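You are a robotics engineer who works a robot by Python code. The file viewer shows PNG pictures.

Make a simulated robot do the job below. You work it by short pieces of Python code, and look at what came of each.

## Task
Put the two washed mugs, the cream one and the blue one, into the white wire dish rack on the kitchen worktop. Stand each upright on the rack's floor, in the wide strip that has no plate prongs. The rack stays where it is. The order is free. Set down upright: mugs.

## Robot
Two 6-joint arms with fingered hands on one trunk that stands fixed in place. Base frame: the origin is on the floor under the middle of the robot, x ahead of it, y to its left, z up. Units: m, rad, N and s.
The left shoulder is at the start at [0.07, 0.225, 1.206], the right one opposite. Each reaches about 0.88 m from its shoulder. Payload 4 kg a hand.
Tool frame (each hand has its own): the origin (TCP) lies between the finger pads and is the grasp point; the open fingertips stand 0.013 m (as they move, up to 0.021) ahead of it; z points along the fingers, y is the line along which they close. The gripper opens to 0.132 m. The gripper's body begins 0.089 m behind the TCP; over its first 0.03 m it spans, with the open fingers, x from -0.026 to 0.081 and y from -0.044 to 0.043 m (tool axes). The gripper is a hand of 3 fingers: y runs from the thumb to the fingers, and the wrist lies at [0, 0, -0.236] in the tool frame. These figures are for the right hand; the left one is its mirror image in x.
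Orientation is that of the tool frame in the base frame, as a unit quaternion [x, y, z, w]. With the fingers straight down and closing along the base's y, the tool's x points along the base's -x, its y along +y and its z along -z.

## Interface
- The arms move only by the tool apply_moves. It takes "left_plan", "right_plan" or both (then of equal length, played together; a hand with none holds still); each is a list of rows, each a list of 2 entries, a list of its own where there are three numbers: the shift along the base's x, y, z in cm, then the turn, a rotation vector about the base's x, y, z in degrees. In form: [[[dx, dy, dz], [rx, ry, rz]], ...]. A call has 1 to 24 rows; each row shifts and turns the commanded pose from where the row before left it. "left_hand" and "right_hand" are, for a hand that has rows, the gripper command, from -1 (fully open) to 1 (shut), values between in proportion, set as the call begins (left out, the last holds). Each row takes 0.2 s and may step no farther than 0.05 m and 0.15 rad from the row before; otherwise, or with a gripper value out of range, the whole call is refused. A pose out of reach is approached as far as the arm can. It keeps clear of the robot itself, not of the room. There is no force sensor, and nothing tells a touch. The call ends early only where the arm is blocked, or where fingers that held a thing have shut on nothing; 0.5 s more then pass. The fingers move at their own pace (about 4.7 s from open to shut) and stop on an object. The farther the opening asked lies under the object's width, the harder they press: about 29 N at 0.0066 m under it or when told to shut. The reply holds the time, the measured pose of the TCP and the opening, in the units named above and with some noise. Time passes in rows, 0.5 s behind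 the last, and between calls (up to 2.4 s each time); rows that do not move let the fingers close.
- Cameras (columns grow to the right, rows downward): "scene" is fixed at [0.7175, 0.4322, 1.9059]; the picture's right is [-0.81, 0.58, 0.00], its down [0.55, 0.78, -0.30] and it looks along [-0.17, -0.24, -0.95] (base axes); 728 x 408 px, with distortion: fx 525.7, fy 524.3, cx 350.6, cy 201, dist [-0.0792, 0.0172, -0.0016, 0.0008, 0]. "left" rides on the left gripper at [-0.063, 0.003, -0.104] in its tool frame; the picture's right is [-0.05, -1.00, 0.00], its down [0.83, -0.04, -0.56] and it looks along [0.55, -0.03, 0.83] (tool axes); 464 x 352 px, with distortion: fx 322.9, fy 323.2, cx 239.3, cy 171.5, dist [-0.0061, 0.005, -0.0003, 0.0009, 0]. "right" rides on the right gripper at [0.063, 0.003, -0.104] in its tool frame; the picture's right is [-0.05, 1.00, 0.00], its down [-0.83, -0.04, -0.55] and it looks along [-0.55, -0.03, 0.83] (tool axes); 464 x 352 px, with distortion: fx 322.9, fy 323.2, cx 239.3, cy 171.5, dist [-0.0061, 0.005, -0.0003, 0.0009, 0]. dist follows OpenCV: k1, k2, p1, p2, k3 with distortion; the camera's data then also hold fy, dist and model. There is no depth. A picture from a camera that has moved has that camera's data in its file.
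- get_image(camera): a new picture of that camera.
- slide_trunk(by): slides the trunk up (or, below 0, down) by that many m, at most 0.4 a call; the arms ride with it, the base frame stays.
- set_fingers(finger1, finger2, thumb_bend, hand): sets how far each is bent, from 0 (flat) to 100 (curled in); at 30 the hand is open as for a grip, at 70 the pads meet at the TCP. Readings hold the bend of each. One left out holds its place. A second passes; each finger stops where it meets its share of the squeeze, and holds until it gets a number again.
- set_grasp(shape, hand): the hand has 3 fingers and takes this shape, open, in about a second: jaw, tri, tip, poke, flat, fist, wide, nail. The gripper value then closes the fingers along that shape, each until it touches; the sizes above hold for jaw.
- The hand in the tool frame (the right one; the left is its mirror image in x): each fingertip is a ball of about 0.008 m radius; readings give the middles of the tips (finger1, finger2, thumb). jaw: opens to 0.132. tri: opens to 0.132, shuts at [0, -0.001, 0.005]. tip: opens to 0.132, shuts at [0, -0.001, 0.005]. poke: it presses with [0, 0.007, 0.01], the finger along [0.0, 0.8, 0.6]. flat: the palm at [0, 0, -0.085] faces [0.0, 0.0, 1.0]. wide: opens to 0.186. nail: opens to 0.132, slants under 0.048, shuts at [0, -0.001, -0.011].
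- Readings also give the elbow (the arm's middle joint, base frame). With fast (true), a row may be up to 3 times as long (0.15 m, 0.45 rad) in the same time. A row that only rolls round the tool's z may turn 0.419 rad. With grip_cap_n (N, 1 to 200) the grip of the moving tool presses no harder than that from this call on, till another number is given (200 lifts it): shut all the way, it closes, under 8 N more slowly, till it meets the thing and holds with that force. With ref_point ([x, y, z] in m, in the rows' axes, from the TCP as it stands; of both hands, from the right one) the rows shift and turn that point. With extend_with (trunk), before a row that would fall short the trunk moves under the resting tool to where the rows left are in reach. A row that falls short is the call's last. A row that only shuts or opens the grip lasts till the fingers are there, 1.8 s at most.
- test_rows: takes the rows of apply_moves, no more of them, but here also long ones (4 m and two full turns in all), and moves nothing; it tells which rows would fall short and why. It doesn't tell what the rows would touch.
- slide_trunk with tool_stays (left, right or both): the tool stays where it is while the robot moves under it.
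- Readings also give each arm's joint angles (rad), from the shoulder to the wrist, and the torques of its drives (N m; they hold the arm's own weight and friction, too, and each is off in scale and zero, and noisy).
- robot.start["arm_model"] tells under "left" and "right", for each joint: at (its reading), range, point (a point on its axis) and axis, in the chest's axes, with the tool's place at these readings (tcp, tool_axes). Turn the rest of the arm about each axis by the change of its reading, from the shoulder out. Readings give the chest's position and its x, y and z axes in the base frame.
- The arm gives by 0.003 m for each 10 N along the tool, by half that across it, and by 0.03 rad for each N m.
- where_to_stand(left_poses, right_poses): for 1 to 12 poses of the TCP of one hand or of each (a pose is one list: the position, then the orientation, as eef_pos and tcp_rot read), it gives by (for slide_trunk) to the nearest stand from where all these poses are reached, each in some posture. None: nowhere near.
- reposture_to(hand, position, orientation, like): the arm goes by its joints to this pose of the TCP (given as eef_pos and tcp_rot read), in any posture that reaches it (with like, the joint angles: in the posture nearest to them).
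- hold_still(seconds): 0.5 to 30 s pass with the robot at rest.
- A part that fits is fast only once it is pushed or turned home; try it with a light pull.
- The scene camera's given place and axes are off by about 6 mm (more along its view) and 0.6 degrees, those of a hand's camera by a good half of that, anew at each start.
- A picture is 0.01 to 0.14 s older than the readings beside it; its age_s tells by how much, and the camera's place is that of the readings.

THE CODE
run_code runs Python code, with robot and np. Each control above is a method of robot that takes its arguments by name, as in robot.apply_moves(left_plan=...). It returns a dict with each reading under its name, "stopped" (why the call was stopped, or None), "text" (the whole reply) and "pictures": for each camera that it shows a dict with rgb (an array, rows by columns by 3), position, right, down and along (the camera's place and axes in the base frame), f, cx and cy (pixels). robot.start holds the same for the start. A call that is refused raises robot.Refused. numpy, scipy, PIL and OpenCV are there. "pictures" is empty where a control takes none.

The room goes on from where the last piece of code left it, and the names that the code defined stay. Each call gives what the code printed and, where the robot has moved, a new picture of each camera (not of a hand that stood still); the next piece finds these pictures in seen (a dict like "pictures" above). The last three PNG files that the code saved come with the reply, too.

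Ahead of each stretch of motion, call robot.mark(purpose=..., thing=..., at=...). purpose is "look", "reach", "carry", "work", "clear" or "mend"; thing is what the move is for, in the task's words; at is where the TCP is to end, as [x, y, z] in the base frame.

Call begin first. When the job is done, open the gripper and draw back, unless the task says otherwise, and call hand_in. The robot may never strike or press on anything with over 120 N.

Request:
begin()

```text
The code runs in /workdir/runs/start0.
time_s: 0.0
left_eef_pos: [0.6593, 0.2248, 1.1137]
left_tcp_rot: [0.0, 1.0, -0.002, 0.0]
left_finger_gap: 0.1321
left_shape: jaw
left_bend: [30.0, 30.0, 30.0]
left_fingertips: [[-0.0123, 0.0737, 0.0047], [0.0122, 0.0736, 0.0047], [-0.0002, -0.0752, 0.0043]]
left_joint angles: [2.314, 0.0, 0.0, 0.977, 0.0, -1.325, 1.569]
left_joint torques: [17.33, 0.48, 1.06, -5.16, -0.47, 0.07, 0.07]
left_elbow: [0.326, 0.2245, 1.404]
right_eef_pos: [0.6599, -0.2253, 1.114]
right_tcp_rot: [0.001, 1.0, -0.001, 0.0]
right_finger_gap: 0.132
right_shape: jaw
right_bend: [30.0, 30.0, 30.0]
right_fingertips: [[0.0129, 0.0747, 0.0051], [-0.0121, 0.0748, 0.0052], [0.0, -0.0746, 0.0041]]
right_joint angles: [2.314, 0.0, 0.0, 0.977, -0.002, -1.325, -1.569]
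right_joint torques: [18.61, -0.18, 0.29, -7.11, 0.46, -0.23, 0.02]
right_elbow: [0.3257, -0.2241, 1.4007]
trunk travel left (down, up): [-0.739, 0.101]
chest position: [0.0149, 0.0009, 1.2057]
chest axes: [[0.9999, 0.0, -0.0121], [0.0, 1.0, -0.0002], [0.0121, 0.0002, 0.9999]]
at 0 s; pictures: scene, right, left
```

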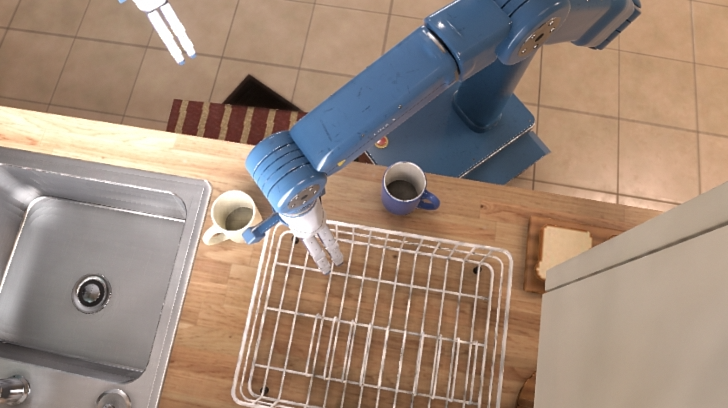

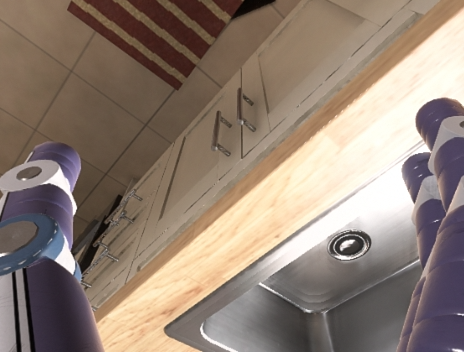

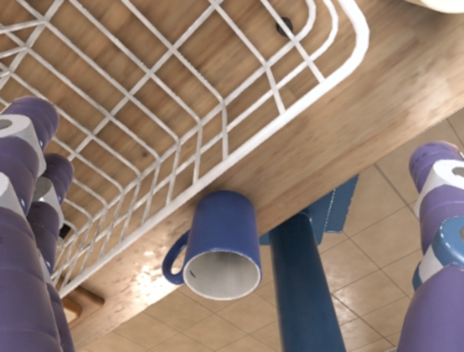

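```python
import numpy as np, cv2, pickle
from PIL import Image
s=robot.start
print(s.keys())
for k,v in s['pictures'].items():
    print(k,{a:b for a,b in v.items() if a!='rgb'})
print(s['arm_model'])
P0=s['pictures']
def save(p,name,sc=2,box=None):
    im=Image.fromarray(np.asarray(p['rgb'] if isinstance(p,dict) else p).astype(np.uint8))
    if box: im=im.crop(box)
    im=im.resize((int(im.width*sc),int(im.height*sc)),Image.BICUBIC); im.save(name)
save(P0['scene'],'s.png',2.5)
save(P0['left'],'l.png',3)
```

```text
dict_keys(['stopped', 'text', 'time_s', 'left_eef_pos', 'left_tcp_rot', 'left_finger_gap', 'left_shape', 'left_bend', 'left_fingertips', 'left_joint angles', 'left_joint torques', 'left_elbow', 'right_eef_pos', 'right_tcp_rot', 'right_finger_gap', 'right_shape', 'right_bend', 'right_fingertips', 'right_joint angles', 'right_joint torques', 'right_elbow', 'trunk travel left (down, up)', 'chest position', 'chest axes', 'pictures', 'arm_model'])
scene {'position': array([0.7175, 0.4322, 1.9059]), 'right': array([-0.8143,  0.5804,  0.    ]), 'down': array([ 0.5541,  0.7775, -0.2975]), 'along': array([-0.1727, -0.2423, -0.9547]), 'f': 525.7, 'cx': 350.6, 'cy': 201.0, 'fy': 524.3, 'dist': array([-0.0792,  0.0172, -0.0016,  0.0008,  0.    ]), 'model': 'radial', 'age_s': 0.125}
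right {'position': array([ 0.597 , -0.2212,  1.2173]), 'right': array([ 0.0552,  0.9985, -0.0022]), 'down': array([ 0.8306, -0.0446,  0.555 ]), 'along': array([ 0.5542, -0.0325, -0.8318]), 'f': 322.9, 'cx': 239.3, 'cy': 171.5, 'fy': 323.2, 'dist': array([-0.0061,  0.005 , -0.0003,  0.0009,  0.    ]), 'model': 'radial', 'age_s': 0.119}
left {'position': array([0.7227, 0.2284, 1.2178]), 'right': array([ 0.0533, -0.9986,  0.0014]), 'down': array([-0.8297, -0.0436,  0.5565]), 'along': array([-0.5556, -0.0309, -0.8309]), 'f': 322.9, 'cx': 239.3, 'cy': 171.5, 'fy': 323.2, 'dist': array([-0.0061,  0.005 , -0.0003,  0.0009,  0.    ]), 'model': 'radial', 'age_s': 0.115}
{'left': {'at': [2.31413, 0.00035, 0.0, 0.97669, 0.0007, -1.32558, 1.56975], 'range': [[-1.15192, 2.96706], [-0.40143, 2.56563], [0.0, 0.0], [0.03491, 2.51327], [-2.86234, 2.86234], [-2.00713, 2.00713], [-3.00197, 3.00197]], 'point': [[0.0554, 0.1547, 0.001], [0.0554, 0.2247, 0.001], [0.1258, 0.2247, 0.0674], [0.3108, 0.2248, 0.2003], [0.4165, 0.2248, 0.2073], [0.6271, 0.2249, 0.16], [0.6284, 0.2248, 0.105]], 'axis': [[0.0, -1.0, -0.0002], [-0.6856, -0.0002, 0.728], [0.0, 0.0, 0.0], [-0.0002, 1.0, 0.0], [-0.9756, -0.0002, 0.2194], [0.0004, -1.0, 0.0007], [-0.0241, 0.0007, 0.9997]], 'slides': [False, False, False, False, False, False, False], 'tcp': [0.6328, 0.2247, -0.0763], 'tool_axes': [[-0.9997, 0.0007, -0.0241], [0.0007, 1.0, -0.0006], [0.0241, -0.0007, -0.9997]]}, 'right': {'at': [2.31396, -0.00035, 0.0, 0.97826, -0.00157, -1.32401, -1.56888], 'range': [[-1.15192, 2.96706], [-0.40143, 2.56563], [0.0, 0.0], [0.03491, 2.51327], [-2.86234, 2.86234], [-2.00713, 2.00713], [-3.00197, 3.00197]], 'point': [[0.0554, -0.1553, 0.001], [0.0554, -0.2253, 0.0009], [0.1259, -0.2253, 0.0673], [0.3108, -0.2252, 0.2002], [0.4165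, -0.2252, 0.207], [0.627, -0.2251, 0.1593], [0.6283, -0.2252, 0.1043]], 'axis': [[0.0, -1.0, -0.0002], [0.6855, 0.0002, -0.7281], [0.0, 0.0, 0.0], [-0.0003, 1.0, 0.0], [0.9752, 0.0003, -0.2212], [0.0006, -1.0, 0.0016], [0.0238, -0.0016, -0.9997]], 'slides': [False, False, False, False, False, False, False], 'tcp': [0.6326, -0.2255, -0.077], 'tool_axes': [[-0.9997, 0.0013, -0.0238], [0.0013, 1.0, -0.0016], [0.0238, -0.0016, -0.9997]]}}
at 0 s; pictures: s.png, l.png
```

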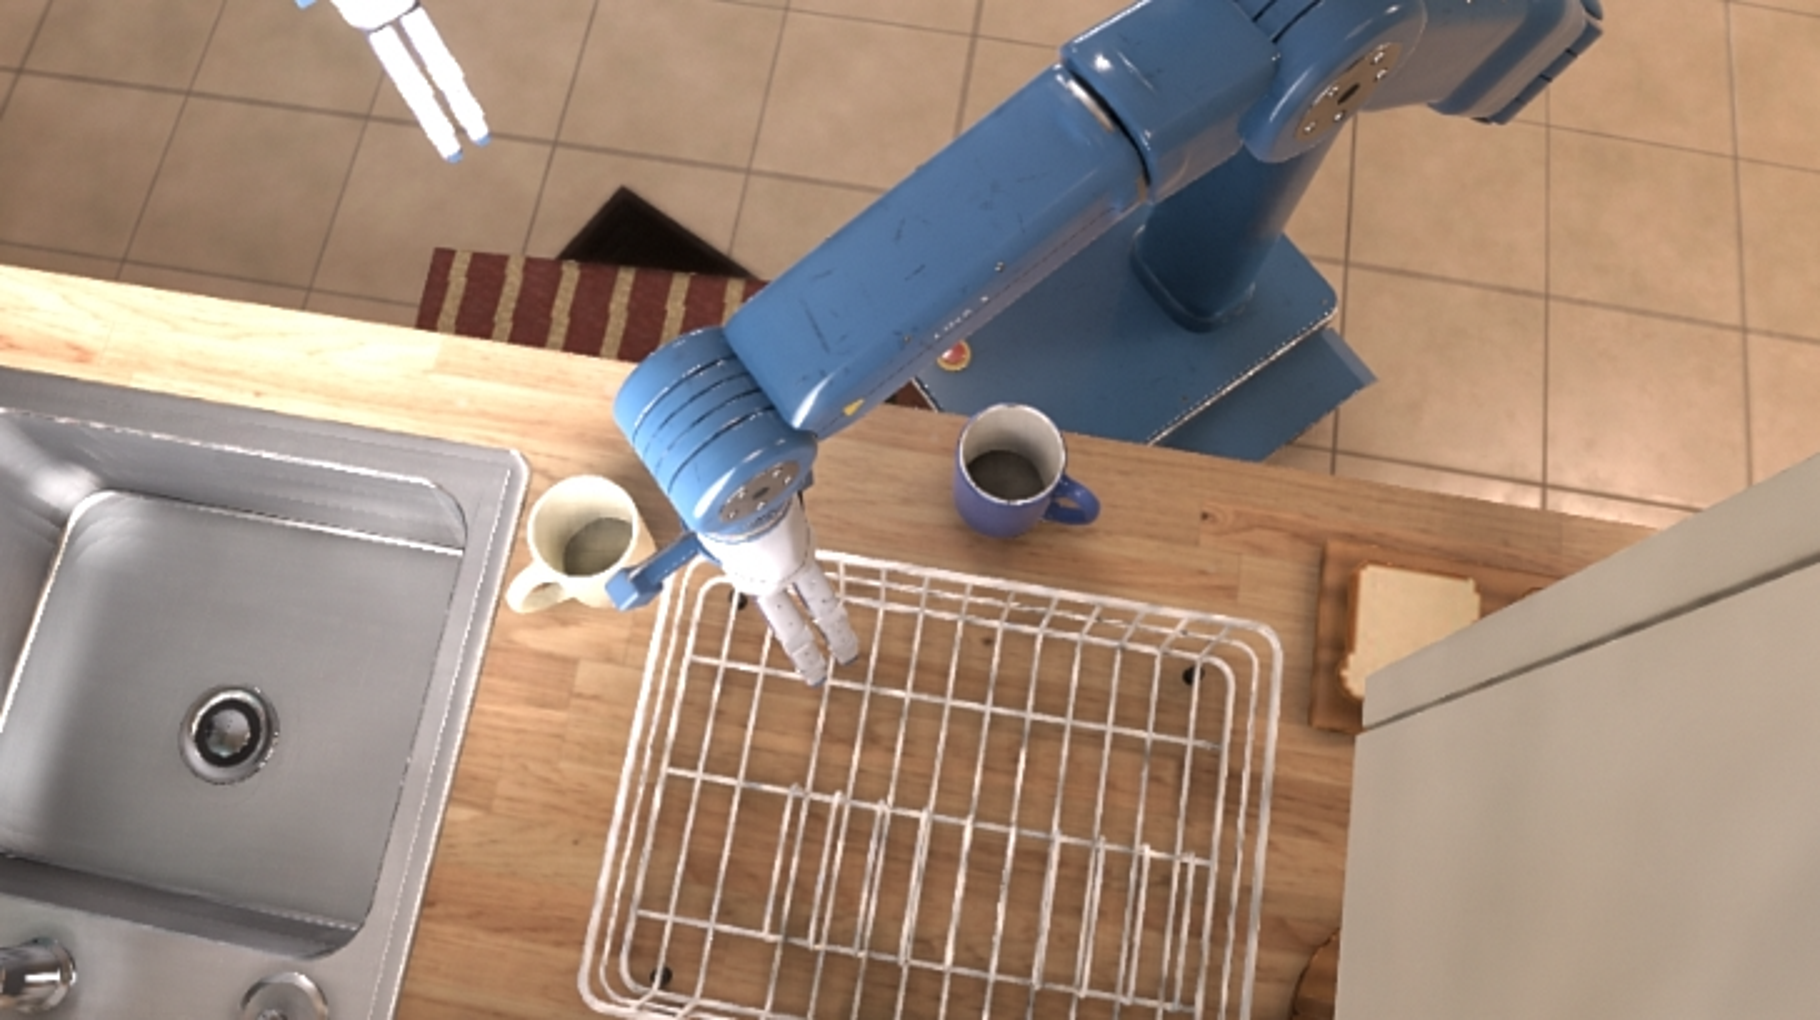

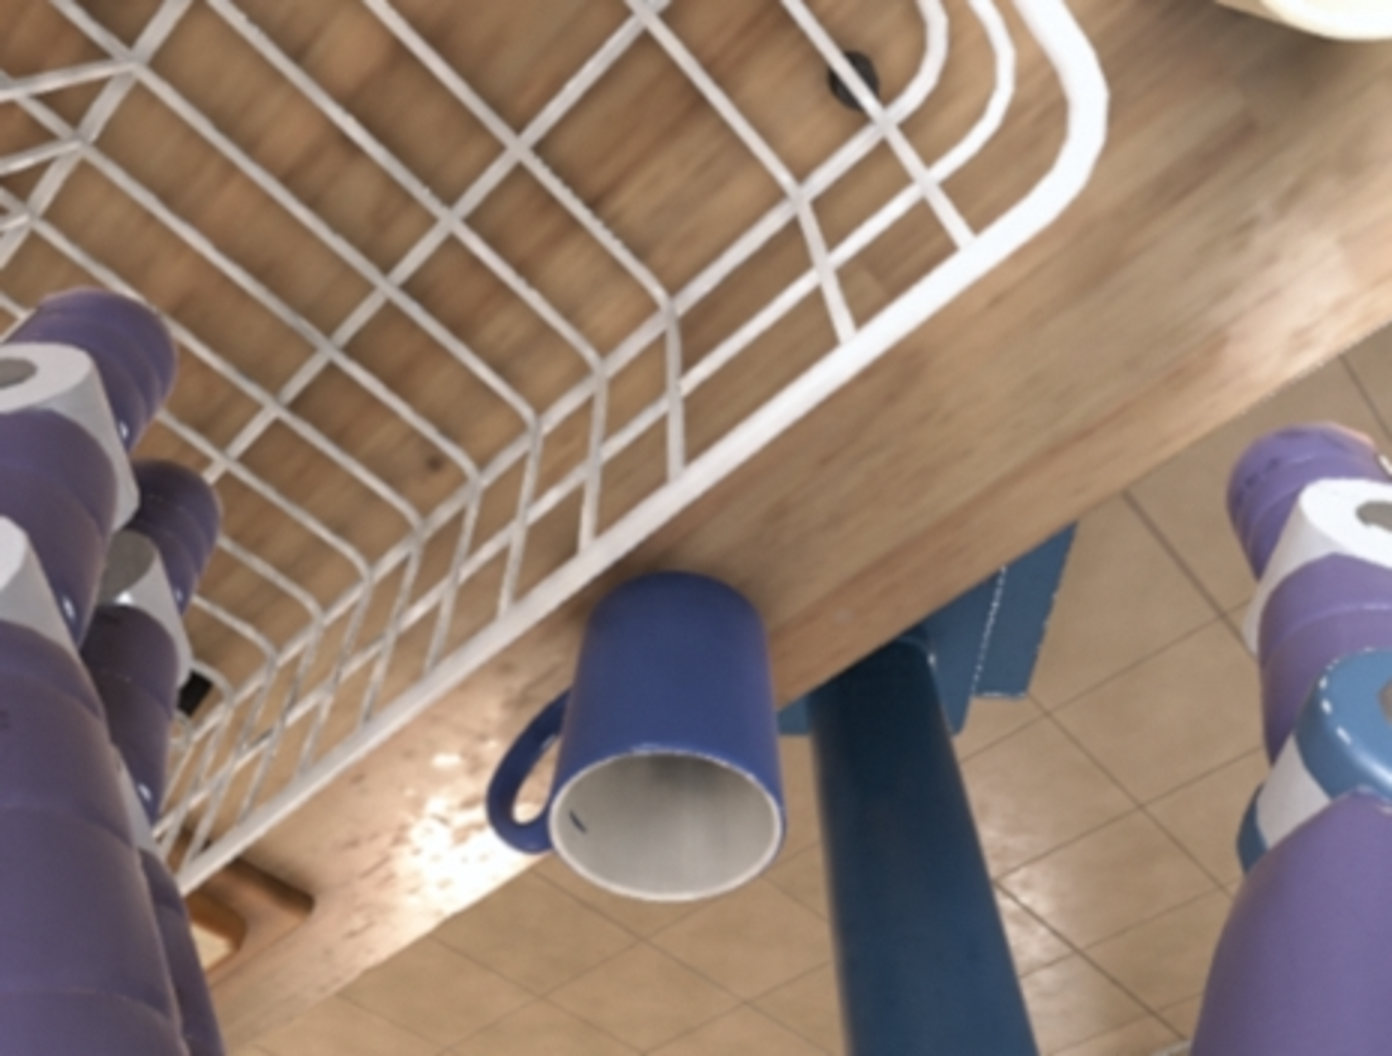

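```python
from scipy.spatial.transform import Rotation as Rot
from scipy.optimize import least_squares
def KD(p): return np.array([[p['f'],0,p['cx']],[0,p.get('fy',p['f']),p['cy']],[0,0,1.]]), np.array(p['dist'],float)
def RM(p): return np.array([p['right'],p['down'],p['along']],float).T
def ray(p,uv):
    K,D=KD(p); n=cv2.undistortPoints(np.array([[uv]],float),K,D)[0,0]
    d=RM(p)@np.array([n[0],n[1],1.]); return np.array(p['position'],float), d/np.linalg.norm(d)
def proj(p,X):
    K,D=KD(p); X=np.atleast_2d(np.array(X,float)); c=(X-p['position'])@RM(p)
    return cv2.projectPoints(c,np.zeros(3),np.zeros(3),K,D)[0][:,0]
def onz(p,uv,z):
    o,d=ray(p,uv); return o+d*(z-o[2])/d[2]
def tri(*obs):
    A=np.zeros((3,3));b=np.zeros(3);R=[]
    for p,uv in obs:
        o,d=ray(p,uv);M=np.eye(3)-np.outer(d,d);A+=M;b+=M@o;R.append((o,M))
    X=np.linalg.solve(A,b); return X,[float(np.linalg.norm(M@(X-o))) for o,M in R]
def U(u,v,sc,box=(0,0)): return ((u+.5)/sc-.5+box[0],(v+.5)/sc-.5+box[1])
np.set_printoptions(precision=4,suppress=True)
S,L=P0['scene'],P0['left']
for n,a,b in [('foot',(738,602),(853,80)),('knot',(987,640),(433,463)),('bluerim',(1011,452),(667,825)),('foot2',(1193,677),(195,692))]:
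    print(n,tri((S,U(*a,2.5)),(L,U(*b,3))))
print(proj(S,[[0.6593, 0.2248+0.0737, 1.109]]))
imgs=[robot.get_image(camera='scene') for i in range(6)]
print(imgs[0].keys())
```

```text
foot (array([0.6738, 0.1865, 0.9227]), [0.001430315257047728, 0.0014303152570477819])
knot (array([0.5353, 0.3208, 0.9144]), [0.002409889070421067, 0.002409889070421086])
bluerim (array([0.453 , 0.2297, 1.0047]), [0.0016615316418464926, 0.0016615316418463946])
foot2 (array([0.4242, 0.4333, 0.921 ]), [0.0008326735699475378, 0.0008326735699477551])
[[330.8735 266.7111]]
dict_keys(['stopped', 'text', 'taken', 'pictures'])
at 0 s; pictures: none, as the robot has not moved
```

```python
def avg(cam,n=6):
    ps=[robot.get_image(camera=cam)['pictures'][cam] for i in range(n)]
    p=dict(ps[0]); p['rgb']=np.mean([np.asarray(q['rgb'],float) for q in ps],0).round().astype(np.uint8)
    for k in ['position','right','down','along']: p[k]=np.mean([q[k] for q in ps],0)
    return p
S=avg('scene');L=avg('left')
print(L['position'],L['along'])
save(S,'a.png',8,(190,170,300,260))
save(S,'b.png',8,(360,145,460,230))
save(S,'c.png',5,(220,208,530,408))
```

```text
[0.7227 0.2284 1.2178] [-0.5556 -0.0309 -0.8309]
at 0 s; pictures: a.png, b.png, c.png
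```

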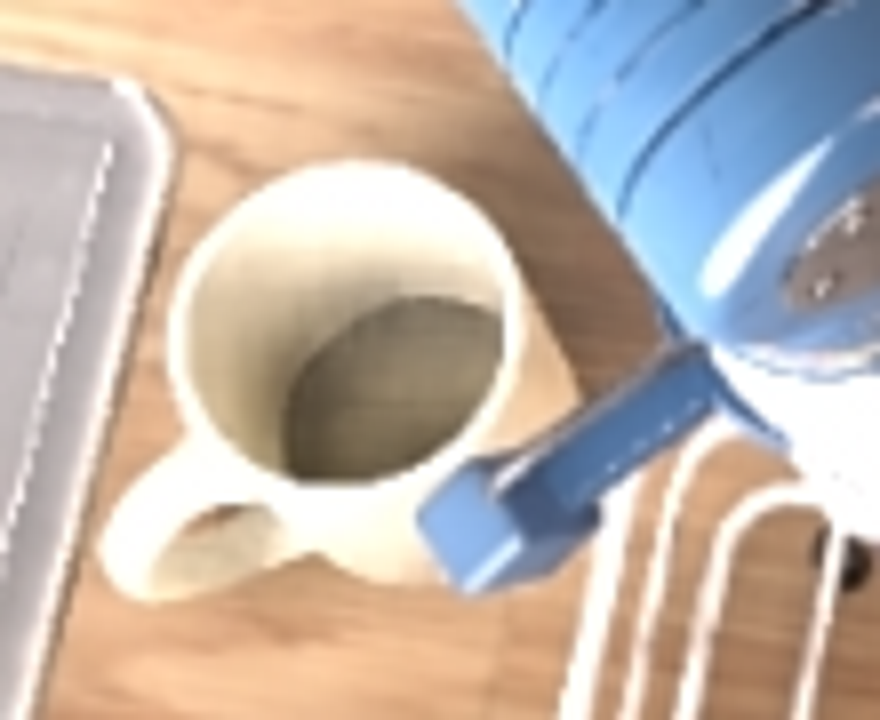

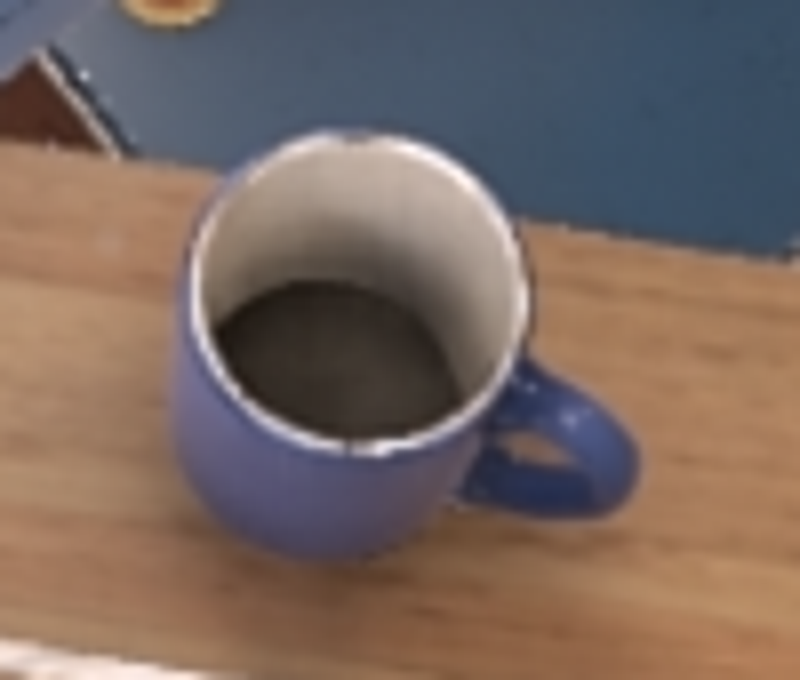

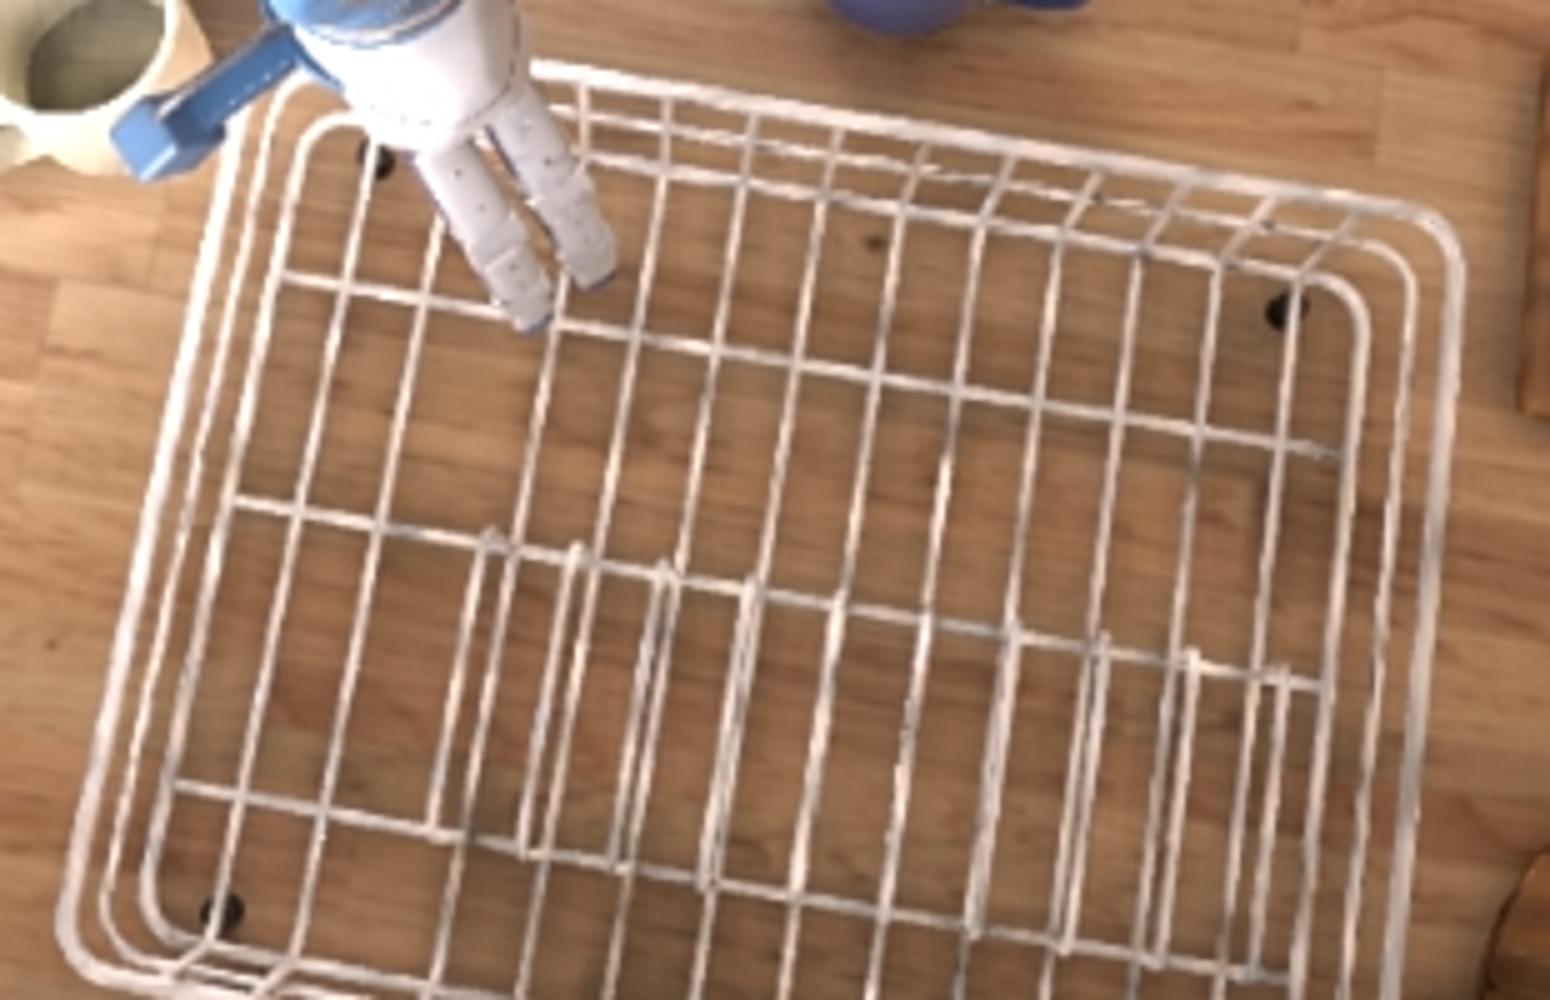

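```python
bx=(220,208)
pairs={'c2':((423,301),(648,12)),'c3':((555,324),(520,148)),'c4':((635,337),(452,222)),'c5':((715,350),(388,287)),'c6':((796,364),(328,350)),'c7':((877,378),(277,407)),'c8':((957,391),(227,460)),
'm5':((677,579),(133,65)),'m6':((758,593),(83,143)),'m7':((840,606),(33,215)),
'e4':((662,171),(602,367)),'e5':((741,183),(537,422)),'e6':((821,196),(476,476)),'e7':((899,208),(420,526)),'e8':((980,222),(368,572)),'e9':((1060,234),(318,615)),'e10':((1138,249),(273,657)),
't3':((583,75),(677,490)),'t4':((668,90),(585,562)),'t5':((755,104),(503,625)),'t6':((842,119),(428,683)),'knot':((876,241),(433,463)),'foot':((374,160),(853,80))}
for n,(a,b) in pairs.items():
    X,e=tri((S,U(*a,5,bx)),(L,U(*b,3)));print(n,X,round(e[0],4))
# finger tips as check on scene cam
print(np.array([U(535,318,5,bx),U(596,272,5,bx)]),proj(S,[[0.6593+.0123, 0.2248+0.0737, 1.109],[0.6593-.0123, 0.2248+0.0737, 1.109]]))
print(proj(L,[[0.6593+.0123, 0.2248+0.0737, 1.109],[0.6593-.0123, 0.2248+0.0737, 1.109],[0.6593,0.2248-.0752,1.1094]])*3)
for n,a in {'e1':(375,122),'e12':(1297,275),'c0':(280,276),'c13':(1347,455),'m0':(232,500),'m13':(1325,687),'f0':(172,785),'f13':(1297,980)}.items(): print(n,onz(S,U(*a,5,bx),0.93))
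```

```text
c2 [0.6898 0.244  0.9422] 0.0014
c3 [0.6544 0.279  0.9393] 0.0011
c4 [0.6328 0.3    0.9386] 0.0009
c5 [0.6117 0.3212 0.9379] 0.0012
c6 [0.5903 0.3427 0.938 ] 0.0011
c7 [0.5684 0.3639 0.9357] 0.0007
c8 [0.5472 0.385  0.9355] 0.0006
m5 [0.671  0.3804 0.9393] 0.0002
m6 [0.6498 0.4013 0.9368] 0.0
m7 [0.6286 0.4223 0.9364] 0.0001
e4 [0.5889 0.256  0.9396] 0.0024
e5 [0.5677 0.2772 0.9391] 0.0028
e6 [0.5463 0.2987 0.9397] 0.0027
e7 [0.5255 0.3196 0.9409] 0.0028
e8 [0.5037 0.3412 0.9399] 0.0026
e9 [0.4824 0.3625 0.94  ] 0.0029
e10 [0.4618 0.3836 0.9408] 0.0021
t3 [0.6031 0.2296 1.0311] 0.0021
t4 [0.5827 0.251  1.0327] 0.002
t5 [0.5612 0.2722 1.0318] 0.002
t6 [0.54   0.2935 1.0314] 0.0018
knot [0.5347 0.3211 0.9133] 0.0024
foot [0.6745 0.1871 0.9305] 0.0022
[[326.6 271.2]
 [338.8 262. ]] [[324.2704 271.3126]
 [337.4466 262.1284]]
[[ 114.5843  338.5541]
 [ 167.9755  508.5022]
 [1287.9573  481.8784]]
e1 [0.6643 0.1731 0.93  ]
e12 [0.4147 0.4245 0.93  ]
c0 [0.7268 0.2021 0.93  ]
c13 [0.4426 0.488  0.93  ]
m0 [0.7873 0.262  0.93  ]
m13 [0.5026 0.5484 0.93  ]
f0 [0.8607 0.3348 0.93  ]
f13 [0.5747 0.6214 0.93  ]
at 0 s; pictures: none, as the robot has not moved
```

```python
def fitrim(obs,x0,fixz=None):
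    def res(x):
        z=x[2] if fixz is None else fixz
        return [np.linalg.norm(onz(p,uv,z)[:2]-x[:2])-x[3] for p,uv in obs]
    r=least_squares(res,x0); return r.x,np.std(r.fun)
bb=(360,145)
blueS=[U(*a,8,bb) for a in [(355,128),(450,150),(512,215),(535,295),(505,378),(440,438),(360,458),(275,437),(207,370),(185,290),(207,210),(270,150)]]
blueL=[U(*a,3) for a in [(549,822),(570,780),(620,753),(665,747),(720,757),(765,785),(785,828),(765,868),(720,893),(670,900),(610,888),(565,860)]]
print(fitrim([(S,a) for a in blueS]+[(L,a) for a in blueL],[.45,.23,1.0,.04]))
print(fitrim([(S,a) for a in blueS],[.45,.23,1.0,.04],1.005),fitrim([(L,a) for a in blueL],[.45,.23,1.0,.04],1.005))
cb=(190,170)
crS=[U(*a,8,cb) for a in [(360,158),(440,177),(500,230),(524,310),(508,390),(440,465),(330,497),(240,475),(185,415),(166,335),(190,255),(260,185)]]
for z in (1.0,1.005,1.01,1.02): print(z,fitrim([(S,a) for a in crS],[.75,.1,1.0,.04],z))
crL=[U(*a,3) for a in [(1262,2),(1300,25),(1350,39),(1390,38)]]
print(fitrim([(S,a) for a in crS]+[(L,a) for a in crL],[.75,.1,1.0,.04]))
print('handle cream',onz(S,U(112,570,8,cb),0.975),onz(S,U(215,455,8,cb),0.995))
print('handle blue',onz(S,U(638,470,8,bb),0.97),onz(S,U(515,385,8,bb),0.99),tri((S,U(638,470,8,bb)),(L,U(487,810,3))))
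print('blue base near',onz(L,U(675,570,3),0.915))
print('edge',[onz(S,U(*a,2.5),0.913) for a in [(10,268),(600,360),(1300,468),(1640,527)]])
print('cab',[onz(S,U(1365,675,2.5),z) for z in (1.35,1.4,1.45,1.5)])
```

```text
(array([0.4527, 0.2301, 1.0054, 0.0396]), np.float64(0.000847154296548077))
(array([0.4524, 0.229 , 0.9992, 0.0397]), np.float64(0.0005280402449982662)) (array([0.4524, 0.2311, 1.    , 0.0395]), np.float64(0.00027156926031436863))
1.0 (array([0.737 , 0.0933, 0.9902, 0.0404]), np.float64(0.0003513536027317873))
1.005 (array([0.7369, 0.0952, 0.9613, 0.0402]), np.float64(0.0003494143511568334))
1.01 (array([0.7368, 0.0971, 0.9613, 0.0399]), np.float64(0.00034747509957004945))
1.02 (array([0.7366, 0.1008, 0.9613, 0.0395]), np.float64(0.00034359659637971975))
(array([0.7381, 0.0812, 0.968 , 0.0416]), np.float64(0.0006490372519662638))
handle cream [0.812  0.1024 0.975 ] [0.7772 0.1002 0.995 ]
handle blue [0.4161 0.2945 0.97  ] [0.4329 0.2649 0.99  ] (array([0.4191, 0.2978, 0.9747]), [0.0029393720982006906, 0.002939372098200774])
blue base near [0.4937 0.2329 0.915 ]
edge [array([ 1.0292, -0.4331,  0.913 ]), array([ 0.6519, -0.053 ,  0.913 ]), array([0.244 , 0.3534, 0.913 ]), array([0.0491, 0.5541, 0.913 ])]
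cab [array([0.4911, 0.4763, 1.35  ]), array([0.5115, 0.4724, 1.4   ]), array([0.5319, 0.4684, 1.45  ]), array([0.5522, 0.4644, 1.5   ])]
at 0 s; pictures: none, as the robot has not moved
```

```python
def circ(c,z,r,n=60):
    t=np.linspace(0,2*np.pi,n); return np.c_[c[0]+r*np.cos(t),c[1]+r*np.sin(t),np.full(n,z)]
def over(p,curves,name,sc=3,box=None):
    im=Image.fromarray(np.asarray(p['rgb']).astype(np.uint8))
    if box: im=im.crop(box)
    o=np.array(box[:2] if box else (0,0))
    a=np.array(im.resize((int(im.width*sc),int(im.height*sc)),Image.BICUBIC))
    cols=[(255,0,0),(0,200,0),(0,120,255),(255,0,255),(255,200,0),(0,255,255)]
    for i,c in enumerate(curves):
        q=(proj(p,c)-o+.5)*sc-.5
        for u in q:
            if np.all(np.abs(u)<5000): cv2.circle(a,(int(round(u[0])),int(round(u[1]))),2,cols[i%6],-1)
    Image.fromarray(a).save(name)
cc=(0.7369,0.0952); bc=(0.4525,0.2305)
over(S,[circ(cc,1.005,.040),circ(cc,.915,.040),circ(cc,.921,.036)],'a.png',8,(190,170,300,260))
over(S,[circ(bc,1.005,.0396),circ(bc,.915,.0396),circ(bc,.921,.036)],'b.png',8,(360,145,460,230))
over(L,[circ(bc,1.005,.0396),circ(bc,.915,.0396),circ(cc,1.005,.040),circ(cc,.915,.040)],'c.png',3)
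R0=Rot.from_quat([0,1,0,0])
def ori(yaw,tilt): return Rot.from_euler('z',yaw,degrees=True)*Rot.from_euler('y',-tilt,degrees=True)*R0
print(ori(0,20).as_matrix())
for t in (0,10,15,20,25):
    q=list(ori(0,t).as_quat())
    print(t,robot.where_to_stand(left_poses=[[.737,.095,z]+q for z in (1.13,0.975)]))
```

```text
[[-0.9397  0.      0.342 ]
 [ 0.      1.      0.    ]
 [-0.342   0.     -0.9397]]
0 {'stopped': None, 'text': 'by: None', 'by': None, 'pictures': {}}
10 {'stopped': None, 'text': 'by: None', 'by': None, 'pictures': {}}
15 {'stopped': None, 'text': 'by: None', 'by': None, 'pictures': {}}
20 {'stopped': None, 'text': 'by: 0.1', 'by': 0.1, 'pictures': {}}
25 {'stopped': None, 'text': 'by: 0.0', 'by': 0.0, 'pictures': {}}
at 0 s; pictures: scene, a.png, b.png, c.png
```

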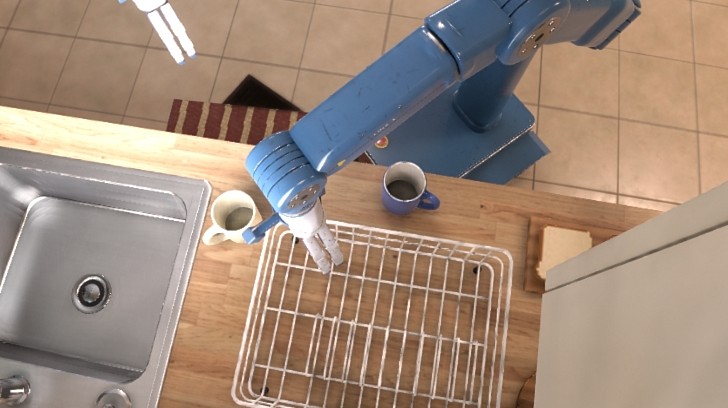

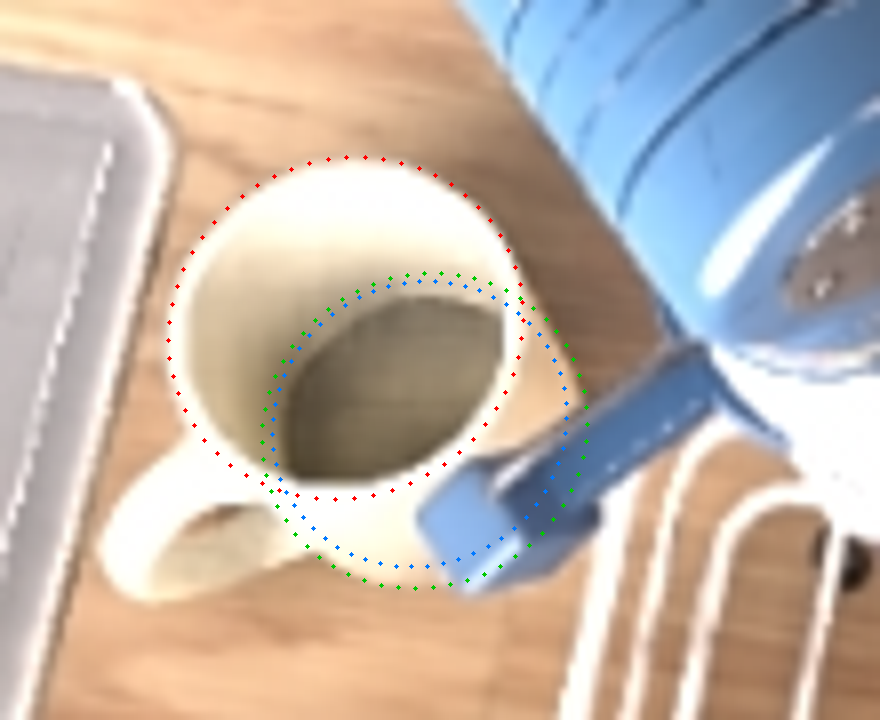

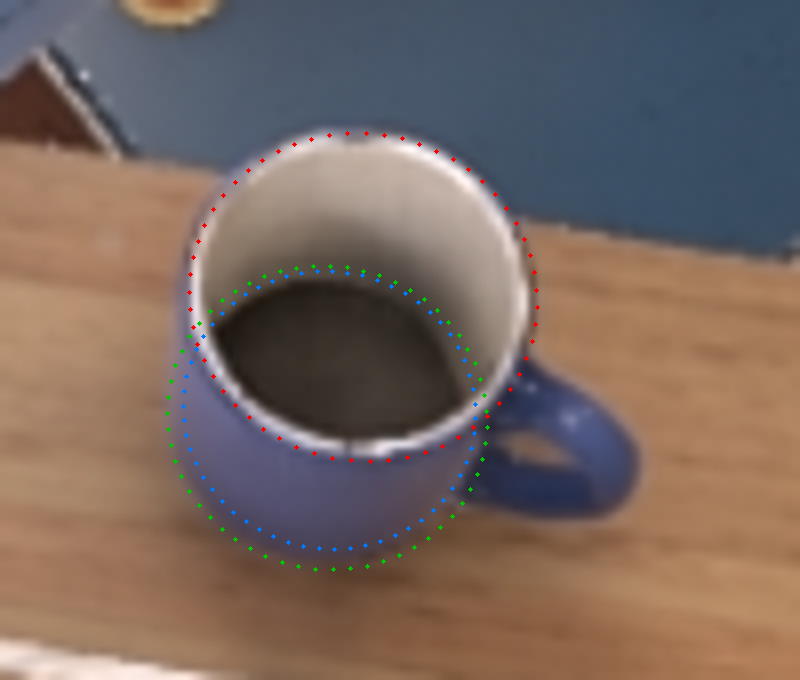

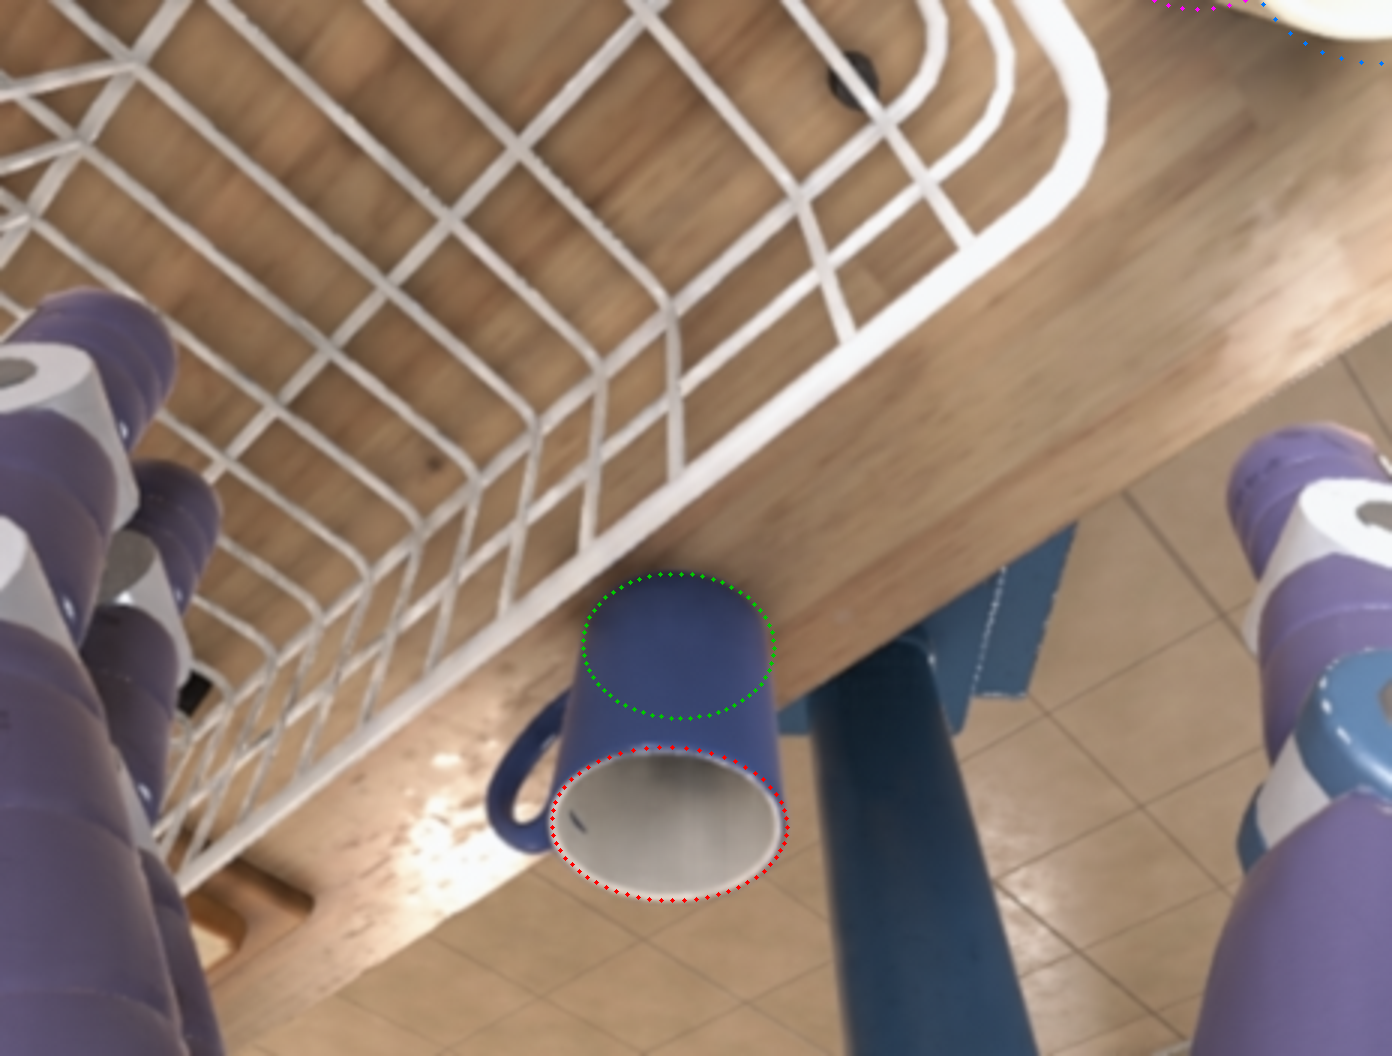

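```python
def totool(X,pos,q): return Rot.from_quat(q).inv().apply(np.array(X)-pos)
p0=np.array(s['left_eef_pos']);q0=s['left_tcp_rot']
def ontoolx(p,uv,x,pos,q):
    o,d=ray(p,uv);o=totool(o,pos,q);d=Rot.from_quat(q).inv().apply(d);return o+d*(x-o[0])/d[0]
for n,a,x in [('thumb tip',(1305,490),0),('thumb j',(1392,520),-.009),('thumb j2',(1425,700),-.012),('f1 tip',(100,360),-.0123),('f1 j',(8,374),-.021),('f2 tip',(165,510),.0123),('f2 j',(115,565),.003),('f1 inner',(80,640),-.0123),('f1 inner',(130,800),-.0123),('f1 inner',(185,1050),-.0123),('th inner',(1255,660),0),('th inner',(1215,950),0),('th inner',(1195,1050),0)]:
    print(n,ontoolx(L,U(*a,3),x,p0,q0))
cmd={'p':np.array([0.6595,0.225,1.1138]),'R':R0}
from scipy.interpolate import PchipInterpolator
from scipy.spatial.transform import Slerp
def plan(way,step=0.035,rstep=0.11,ease=True,start=None,endslow=1.0):
    """way: list of (pos,Rot); smooth rows through them"""
    st=start or cmd
    Ps=np.array([st['p']]+[np.array(w[0],float) for w in way]); Rs=Rot.concatenate([st['R']]+[w[1] for w in way])
    seg=[max(np.linalg.norm(Ps[i+1]-Ps[i])/step,(Rs[i+1]*Rs[i].inv()).magnitude()/rstep,1e-3) for i in range(len(way))]
    T=np.r_[0,np.cumsum(seg)]; f=PchipInterpolator(T,Ps); sl=Slerp(T,Rs)
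    n=max(1,int(np.ceil(T[-1]*(1.15 if ease else 1))))
    while True:
        t=np.linspace(0,1,n+1)
        if ease: t=0.5*t+0.5*(t*t*(3-2*t))
        t=np.clip(t*T[-1],0,T[-1]); P=f(t);R=sl(t)
        rows=[[list(map(float,(P[i+1]-P[i])*100)),list(map(float,(R[i+1]*R[i].inv()).as_rotvec(degrees=True)))] for i in range(n)]
        if max(np.linalg.norm(r[0]) for r in rows)<4.9 and max(np.linalg.norm(r[1]) for r in rows)<8.4: break
        n+=1
    return rows
def show(r):
    print('stopped',r['stopped'])
    for k in ['time_s','left_eef_pos','left_tcp_rot','left_finger_gap','left_bend','left_fingertips','left_joint angles','left_joint torques','left_elbow','chest position']: print(k,r.get(k))
def go(way,hand=None,**kw):
    ex={k:kw.pop(k) for k in ['grip_cap_n'] if k in kw}
    rows=plan(way,**kw)
    if hand is not None: ex['left_hand']=hand
    r=robot.apply_moves(left_plan=rows,**ex)
    cmd['p']=np.array(way[-1][0],float);cmd['R']=way[-1][1]
    print(len(rows),'rows');show(r)
    print('err',np.array(r['left_eef_pos'])-cmd['p'],(Rot.from_quat(r['left_tcp_rot'])*cmd['R'].inv()).as_rotvec(degrees=True))
    if r['stopped']: print(r['text'])
    return r
def test(way):
    p,R=cmd['p'],cmd['R'];rows=[]
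    for a,b in way:
        a=np.array(a,float);rows.append([list(map(float,(a-p)*100)),list(map(float,(b*R.inv()).as_rotvec(degrees=True)))]);p,R=a,b
    return robot.test_rows(left_plan=rows)['text']
def uv2(u,v): return np.array([(-u+v),(u+v)])/np.sqrt(2)
def touv(p): return np.array([-p[0]+p[1],p[0]+p[1]])/np.sqrt(2)
pc=uv2(-.2354,.672);print(pc,uv2(-.115,.672))
for t in (18,20,22,25):
    R=ori(-5,t)
    print(t,test([((.712,.097,1.07),R),((.739,.095,.975),R),((.73,.092,1.05),R),((.70,.11,1.125),R),((*pc,1.125),R),((*pc,1.0),R)]))
```

```text
thumb tip [ 0.     -0.0765  0.003 ]
thumb j [-0.009  -0.0719 -0.0177]
thumb j2 [-0.012  -0.055  -0.0488]
f1 tip [-0.0123  0.0726 -0.0013]
f1 j [-0.021   0.0672 -0.0226]
f2 tip [0.0123 0.0742 0.0043]
f2 j [ 0.003   0.0657 -0.0199]
f1 inner [-0.0123  0.0491 -0.0486]
f1 inner [-0.0123  0.0381 -0.0633]
f1 inner [-0.0123  0.0276 -0.0786]
th inner [ 0.     -0.0541 -0.031 ]
th inner [ 0.     -0.0362 -0.0631]
th inner [ 0.     -0.0317 -0.0704]
[0.6416 0.3087] [0.5565 0.3939]
18 every row is in reach
left fingertips at the last pose, as now bent (base frame): [[0.66, 0.381, 0.999], [0.638, 0.383, 0.992], [0.635, 0.234, 0.997]]
20 every row is in reach
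left fingertips at the last pose, as now bent (base frame): [[0.66, 0.381, 1.0], [0.638, 0.383, 0.992], [0.636, 0.234, 0.997]]
22 every row is in reach
left fingertips at the last pose, as now bent (base frame): [[0.66, 0.381, 1.0], [0.638, 0.383, 0.991], [0.636, 0.234, 0.997]]
25 every row is in reach
left fingertips at the last pose, as now bent (base frame): [[0.66, 0.381, 1.001], [0.639, 0.383, 0.991], [0.636, 0.234, 0.997]]
at 0 s; pictures: scene
```

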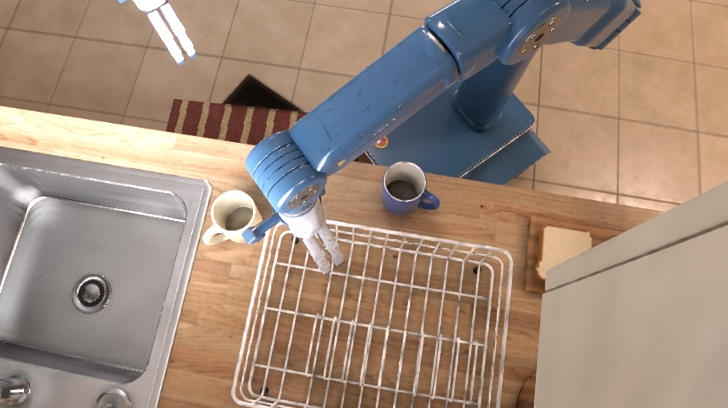

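```python
rimpx=[(300,78),(255,98),(232,135),(200,290),(130,640),(68,920),(583,75),(1000,145),(1400,208),(1455,260),(1420,680)]
rimuv=np.array([touv(onz(S,U(*a,5,bx),1.032)) for a in rimpx]);print(rimuv[2:])
rimL=np.array([touv(onz(L,U(*a,3),1.032)) for a in [(1037,0),(1075,60),(1090,110),(1078,170),(1030,218),(972,257),(677,490),(300,790)]]);print(rimL)
def rimcurve():
    u0,v0,r=-.379,.588,.035
    pts=[(u0,v) for v in np.linspace(.9,v0+r,150)]+[(u0+r-r*np.cos(t),v0+r-r*np.sin(t)) for t in np.linspace(0,np.pi/2,30)]+[(u,v0) for u in np.linspace(u0+r,0.02,200)]
    return np.array([[*uv2(*a),1.032] for a in pts])
RIM=rimcurve()
def handpts(p,R,gap):
    k=(gap-.08)/.052
    ch=np.array([[.048,.012],[.049,-.013],[.044,-.045],[.025,-.09]])*(1-k)+k*np.array([[.074,.005],[.068,-.02],[.055,-.049],[.025,-.09]])
    pts=[]
    for x,sg in((-.0123,1),(.0123,1),(0,-1)):
        for i in range(3):
            for t in np.linspace(0,1,8):
                c=ch[i]*(1-t)+ch[i+1]*t;pts.append([x,sg*c[0],c[1]])
    return R.apply(pts)+p
def clear(p,R,gap):
    H=handpts(np.array(p),R,gap);return np.min(np.linalg.norm(H[:,None]-RIM[None],axis=2))-.012-.004
for yaw in (0,-15,-25,-30,-35):
    R=ori(yaw,20);g=np.array([.737,.095,.988])-.006*R.apply([0,0,1])*[1,1,0]
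    print(yaw,[round(clear(g-d*R.apply([0,0,1]),R,.11),4) for d in (0,.02,.04,.06,.08)],[round(clear(g+[0,0,d],R,.11),4) for d in (0,.02,.04,.06)])
for yaw in (-30,-60,-70,-80):
    print(yaw,clear([*pc,1.014],ori(yaw,20),.1),clear([*uv2(-.115,.672),1.014],ori(yaw,0),.1))
over(L,[RIM],'c.png',2)
R=ori(-28,20);R2=ori(-70,20)
print(test([((.72,.103,1.06),R),((.736,.096,.988),R),((.728,.095,1.07),R),((.715,.11,1.13),R),((*pc,1.135),R2),((*pc,1.01),R2)]))
```

```text
[[-0.3796  0.6279]
 [-0.379   0.6824]
 [-0.3772  0.7995]
 [-0.378   0.8886]
 [-0.2648  0.5869]
 [-0.12    0.5879]
 [ 0.0178  0.5876]
 [ 0.038   0.6026]
 [ 0.0385  0.7434]]
[[-0.3774  0.6221]
 [-0.3774  0.6095]
 [-0.3751  0.6005]
 [-0.3681  0.5926]
 [-0.3566  0.5909]
 [-0.3441  0.5919]
 [-0.2641  0.5913]
 [-0.1147  0.5897]]
0 [np.float64(0.0063), np.float64(0.0007), np.float64(-0.0038), np.float64(-0.006), np.float64(0.0047)] [np.float64(0.0063), np.float64(0.0039), np.float64(0.0041), np.float64(0.0071)]
-15 [np.float64(0.0086), np.float64(0.0042), np.float64(0.0012), np.float64(-0.0), np.float64(0.0061)] [np.float64(0.0086), np.float64(0.0101), np.float64(0.0132), np.float64(0.0181)]
-25 [np.float64(0.0131), np.float64(0.0101), np.float64(0.008), np.float64(0.0071), np.float64(0.0102)] [np.float64(0.0131), np.float64(0.0166), np.float64(0.021), np.float64(0.0266)]
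-30 [np.float64(0.016), np.float64(0.0135), np.float64(0.012), np.float64(0.0112), np.float64(0.0132)] [np.float64(0.016), np.float64(0.0202), np.float64(0.0253), np.float64(0.0312)]
-35 [np.float64(0.0189), np.float64(0.0172), np.float64(0.0161), np.float64(0.0156), np.float64(0.0168)] [np.float64(0.0189), np.float64(0.024), np.float64(0.0298), np.float64(0.0359)]
-30 0.012412181403976187 0.013703652664499737
-60 0.015169838435634006 0.013702219359541263
-70 0.019139816371183574 0.017050690767492827
-80 0.024414877779219378 0.021946643912953874
every row is in reach
left fingertips at the last pose, as now bent (base frame): [[0.715, 0.322, 1.01], [0.707, 0.343, 1.002], [0.571, 0.282, 1.007]]
at 0 s; pictures: scene, c.png
```

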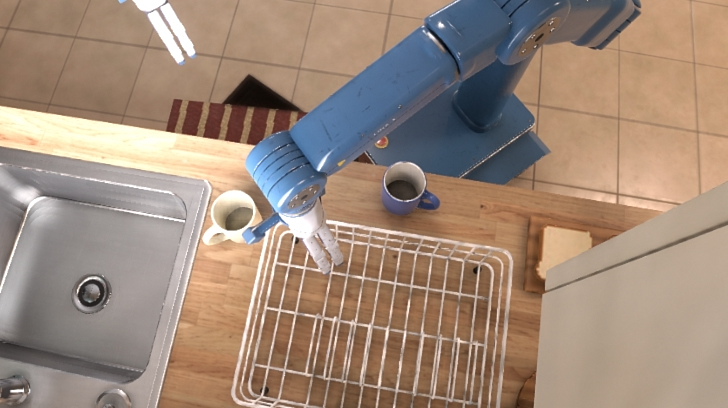

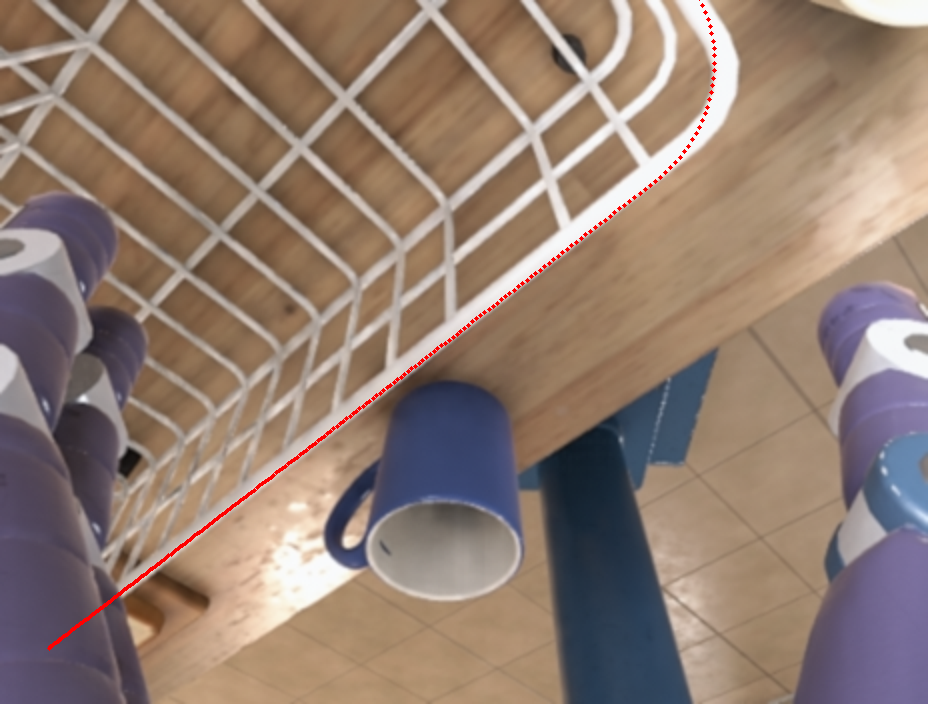

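```python
Rc=ori(-28,20)
def gv(gap): return float(1-2*gap/.132)
way=[((.708,.128,1.10),ori(-21,16)),((.728,.098,1.055),Rc)]
t=test(way);print(t)
if t.startswith('every'):
    robot.mark(purpose='reach',thing='cream mug',at=[.735,.096,.988])
    r=go(way,hand=gv(.112),step=.03)
    S1=avg('scene');L1=avg('left');r1=r
    over(L1,[circ(cc,1.005,.040),circ(cc,.915,.040),RIM],'c.png',3)
    save(S1,'s.png',4,(180,130,540,408))
```

```text
every row is in reach
left fingertips at the last pose, as now bent (base frame): [[0.773, 0.157, 1.055], [0.754, 0.168, 1.047], [0.693, 0.031, 1.052]]
8 rows
stopped None
time_s 2.2
left_eef_pos [0.7262, 0.0985, 1.0525]
left_tcp_rot [0.24, 0.955, -0.044, 0.168]
left_finger_gap 0.1086
left_bend [36.0, 36.0, 38.0]
left_fingertips [[-0.0118, 0.0644, 0.005], [0.0114, 0.0641, 0.0052], [-0.0006, -0.0654, 0.0042]]
left_joint angles [2.25, -0.18, 0.0, 1.08, 0.304, -0.836, 1.07]
left_joint torques [18.73, 2.15, 1.69, -5.48, -0.26, 0.71, -0.04]
left_elbow [0.3386, 0.1686, 1.383]
chest position [0.0177, 0.0004, 1.2054]
err [-0.0018  0.0005 -0.0025] [-0.1734  0.0889 -0.248 ]
at 2 s; pictures: scene, left, c.png, s.png
```

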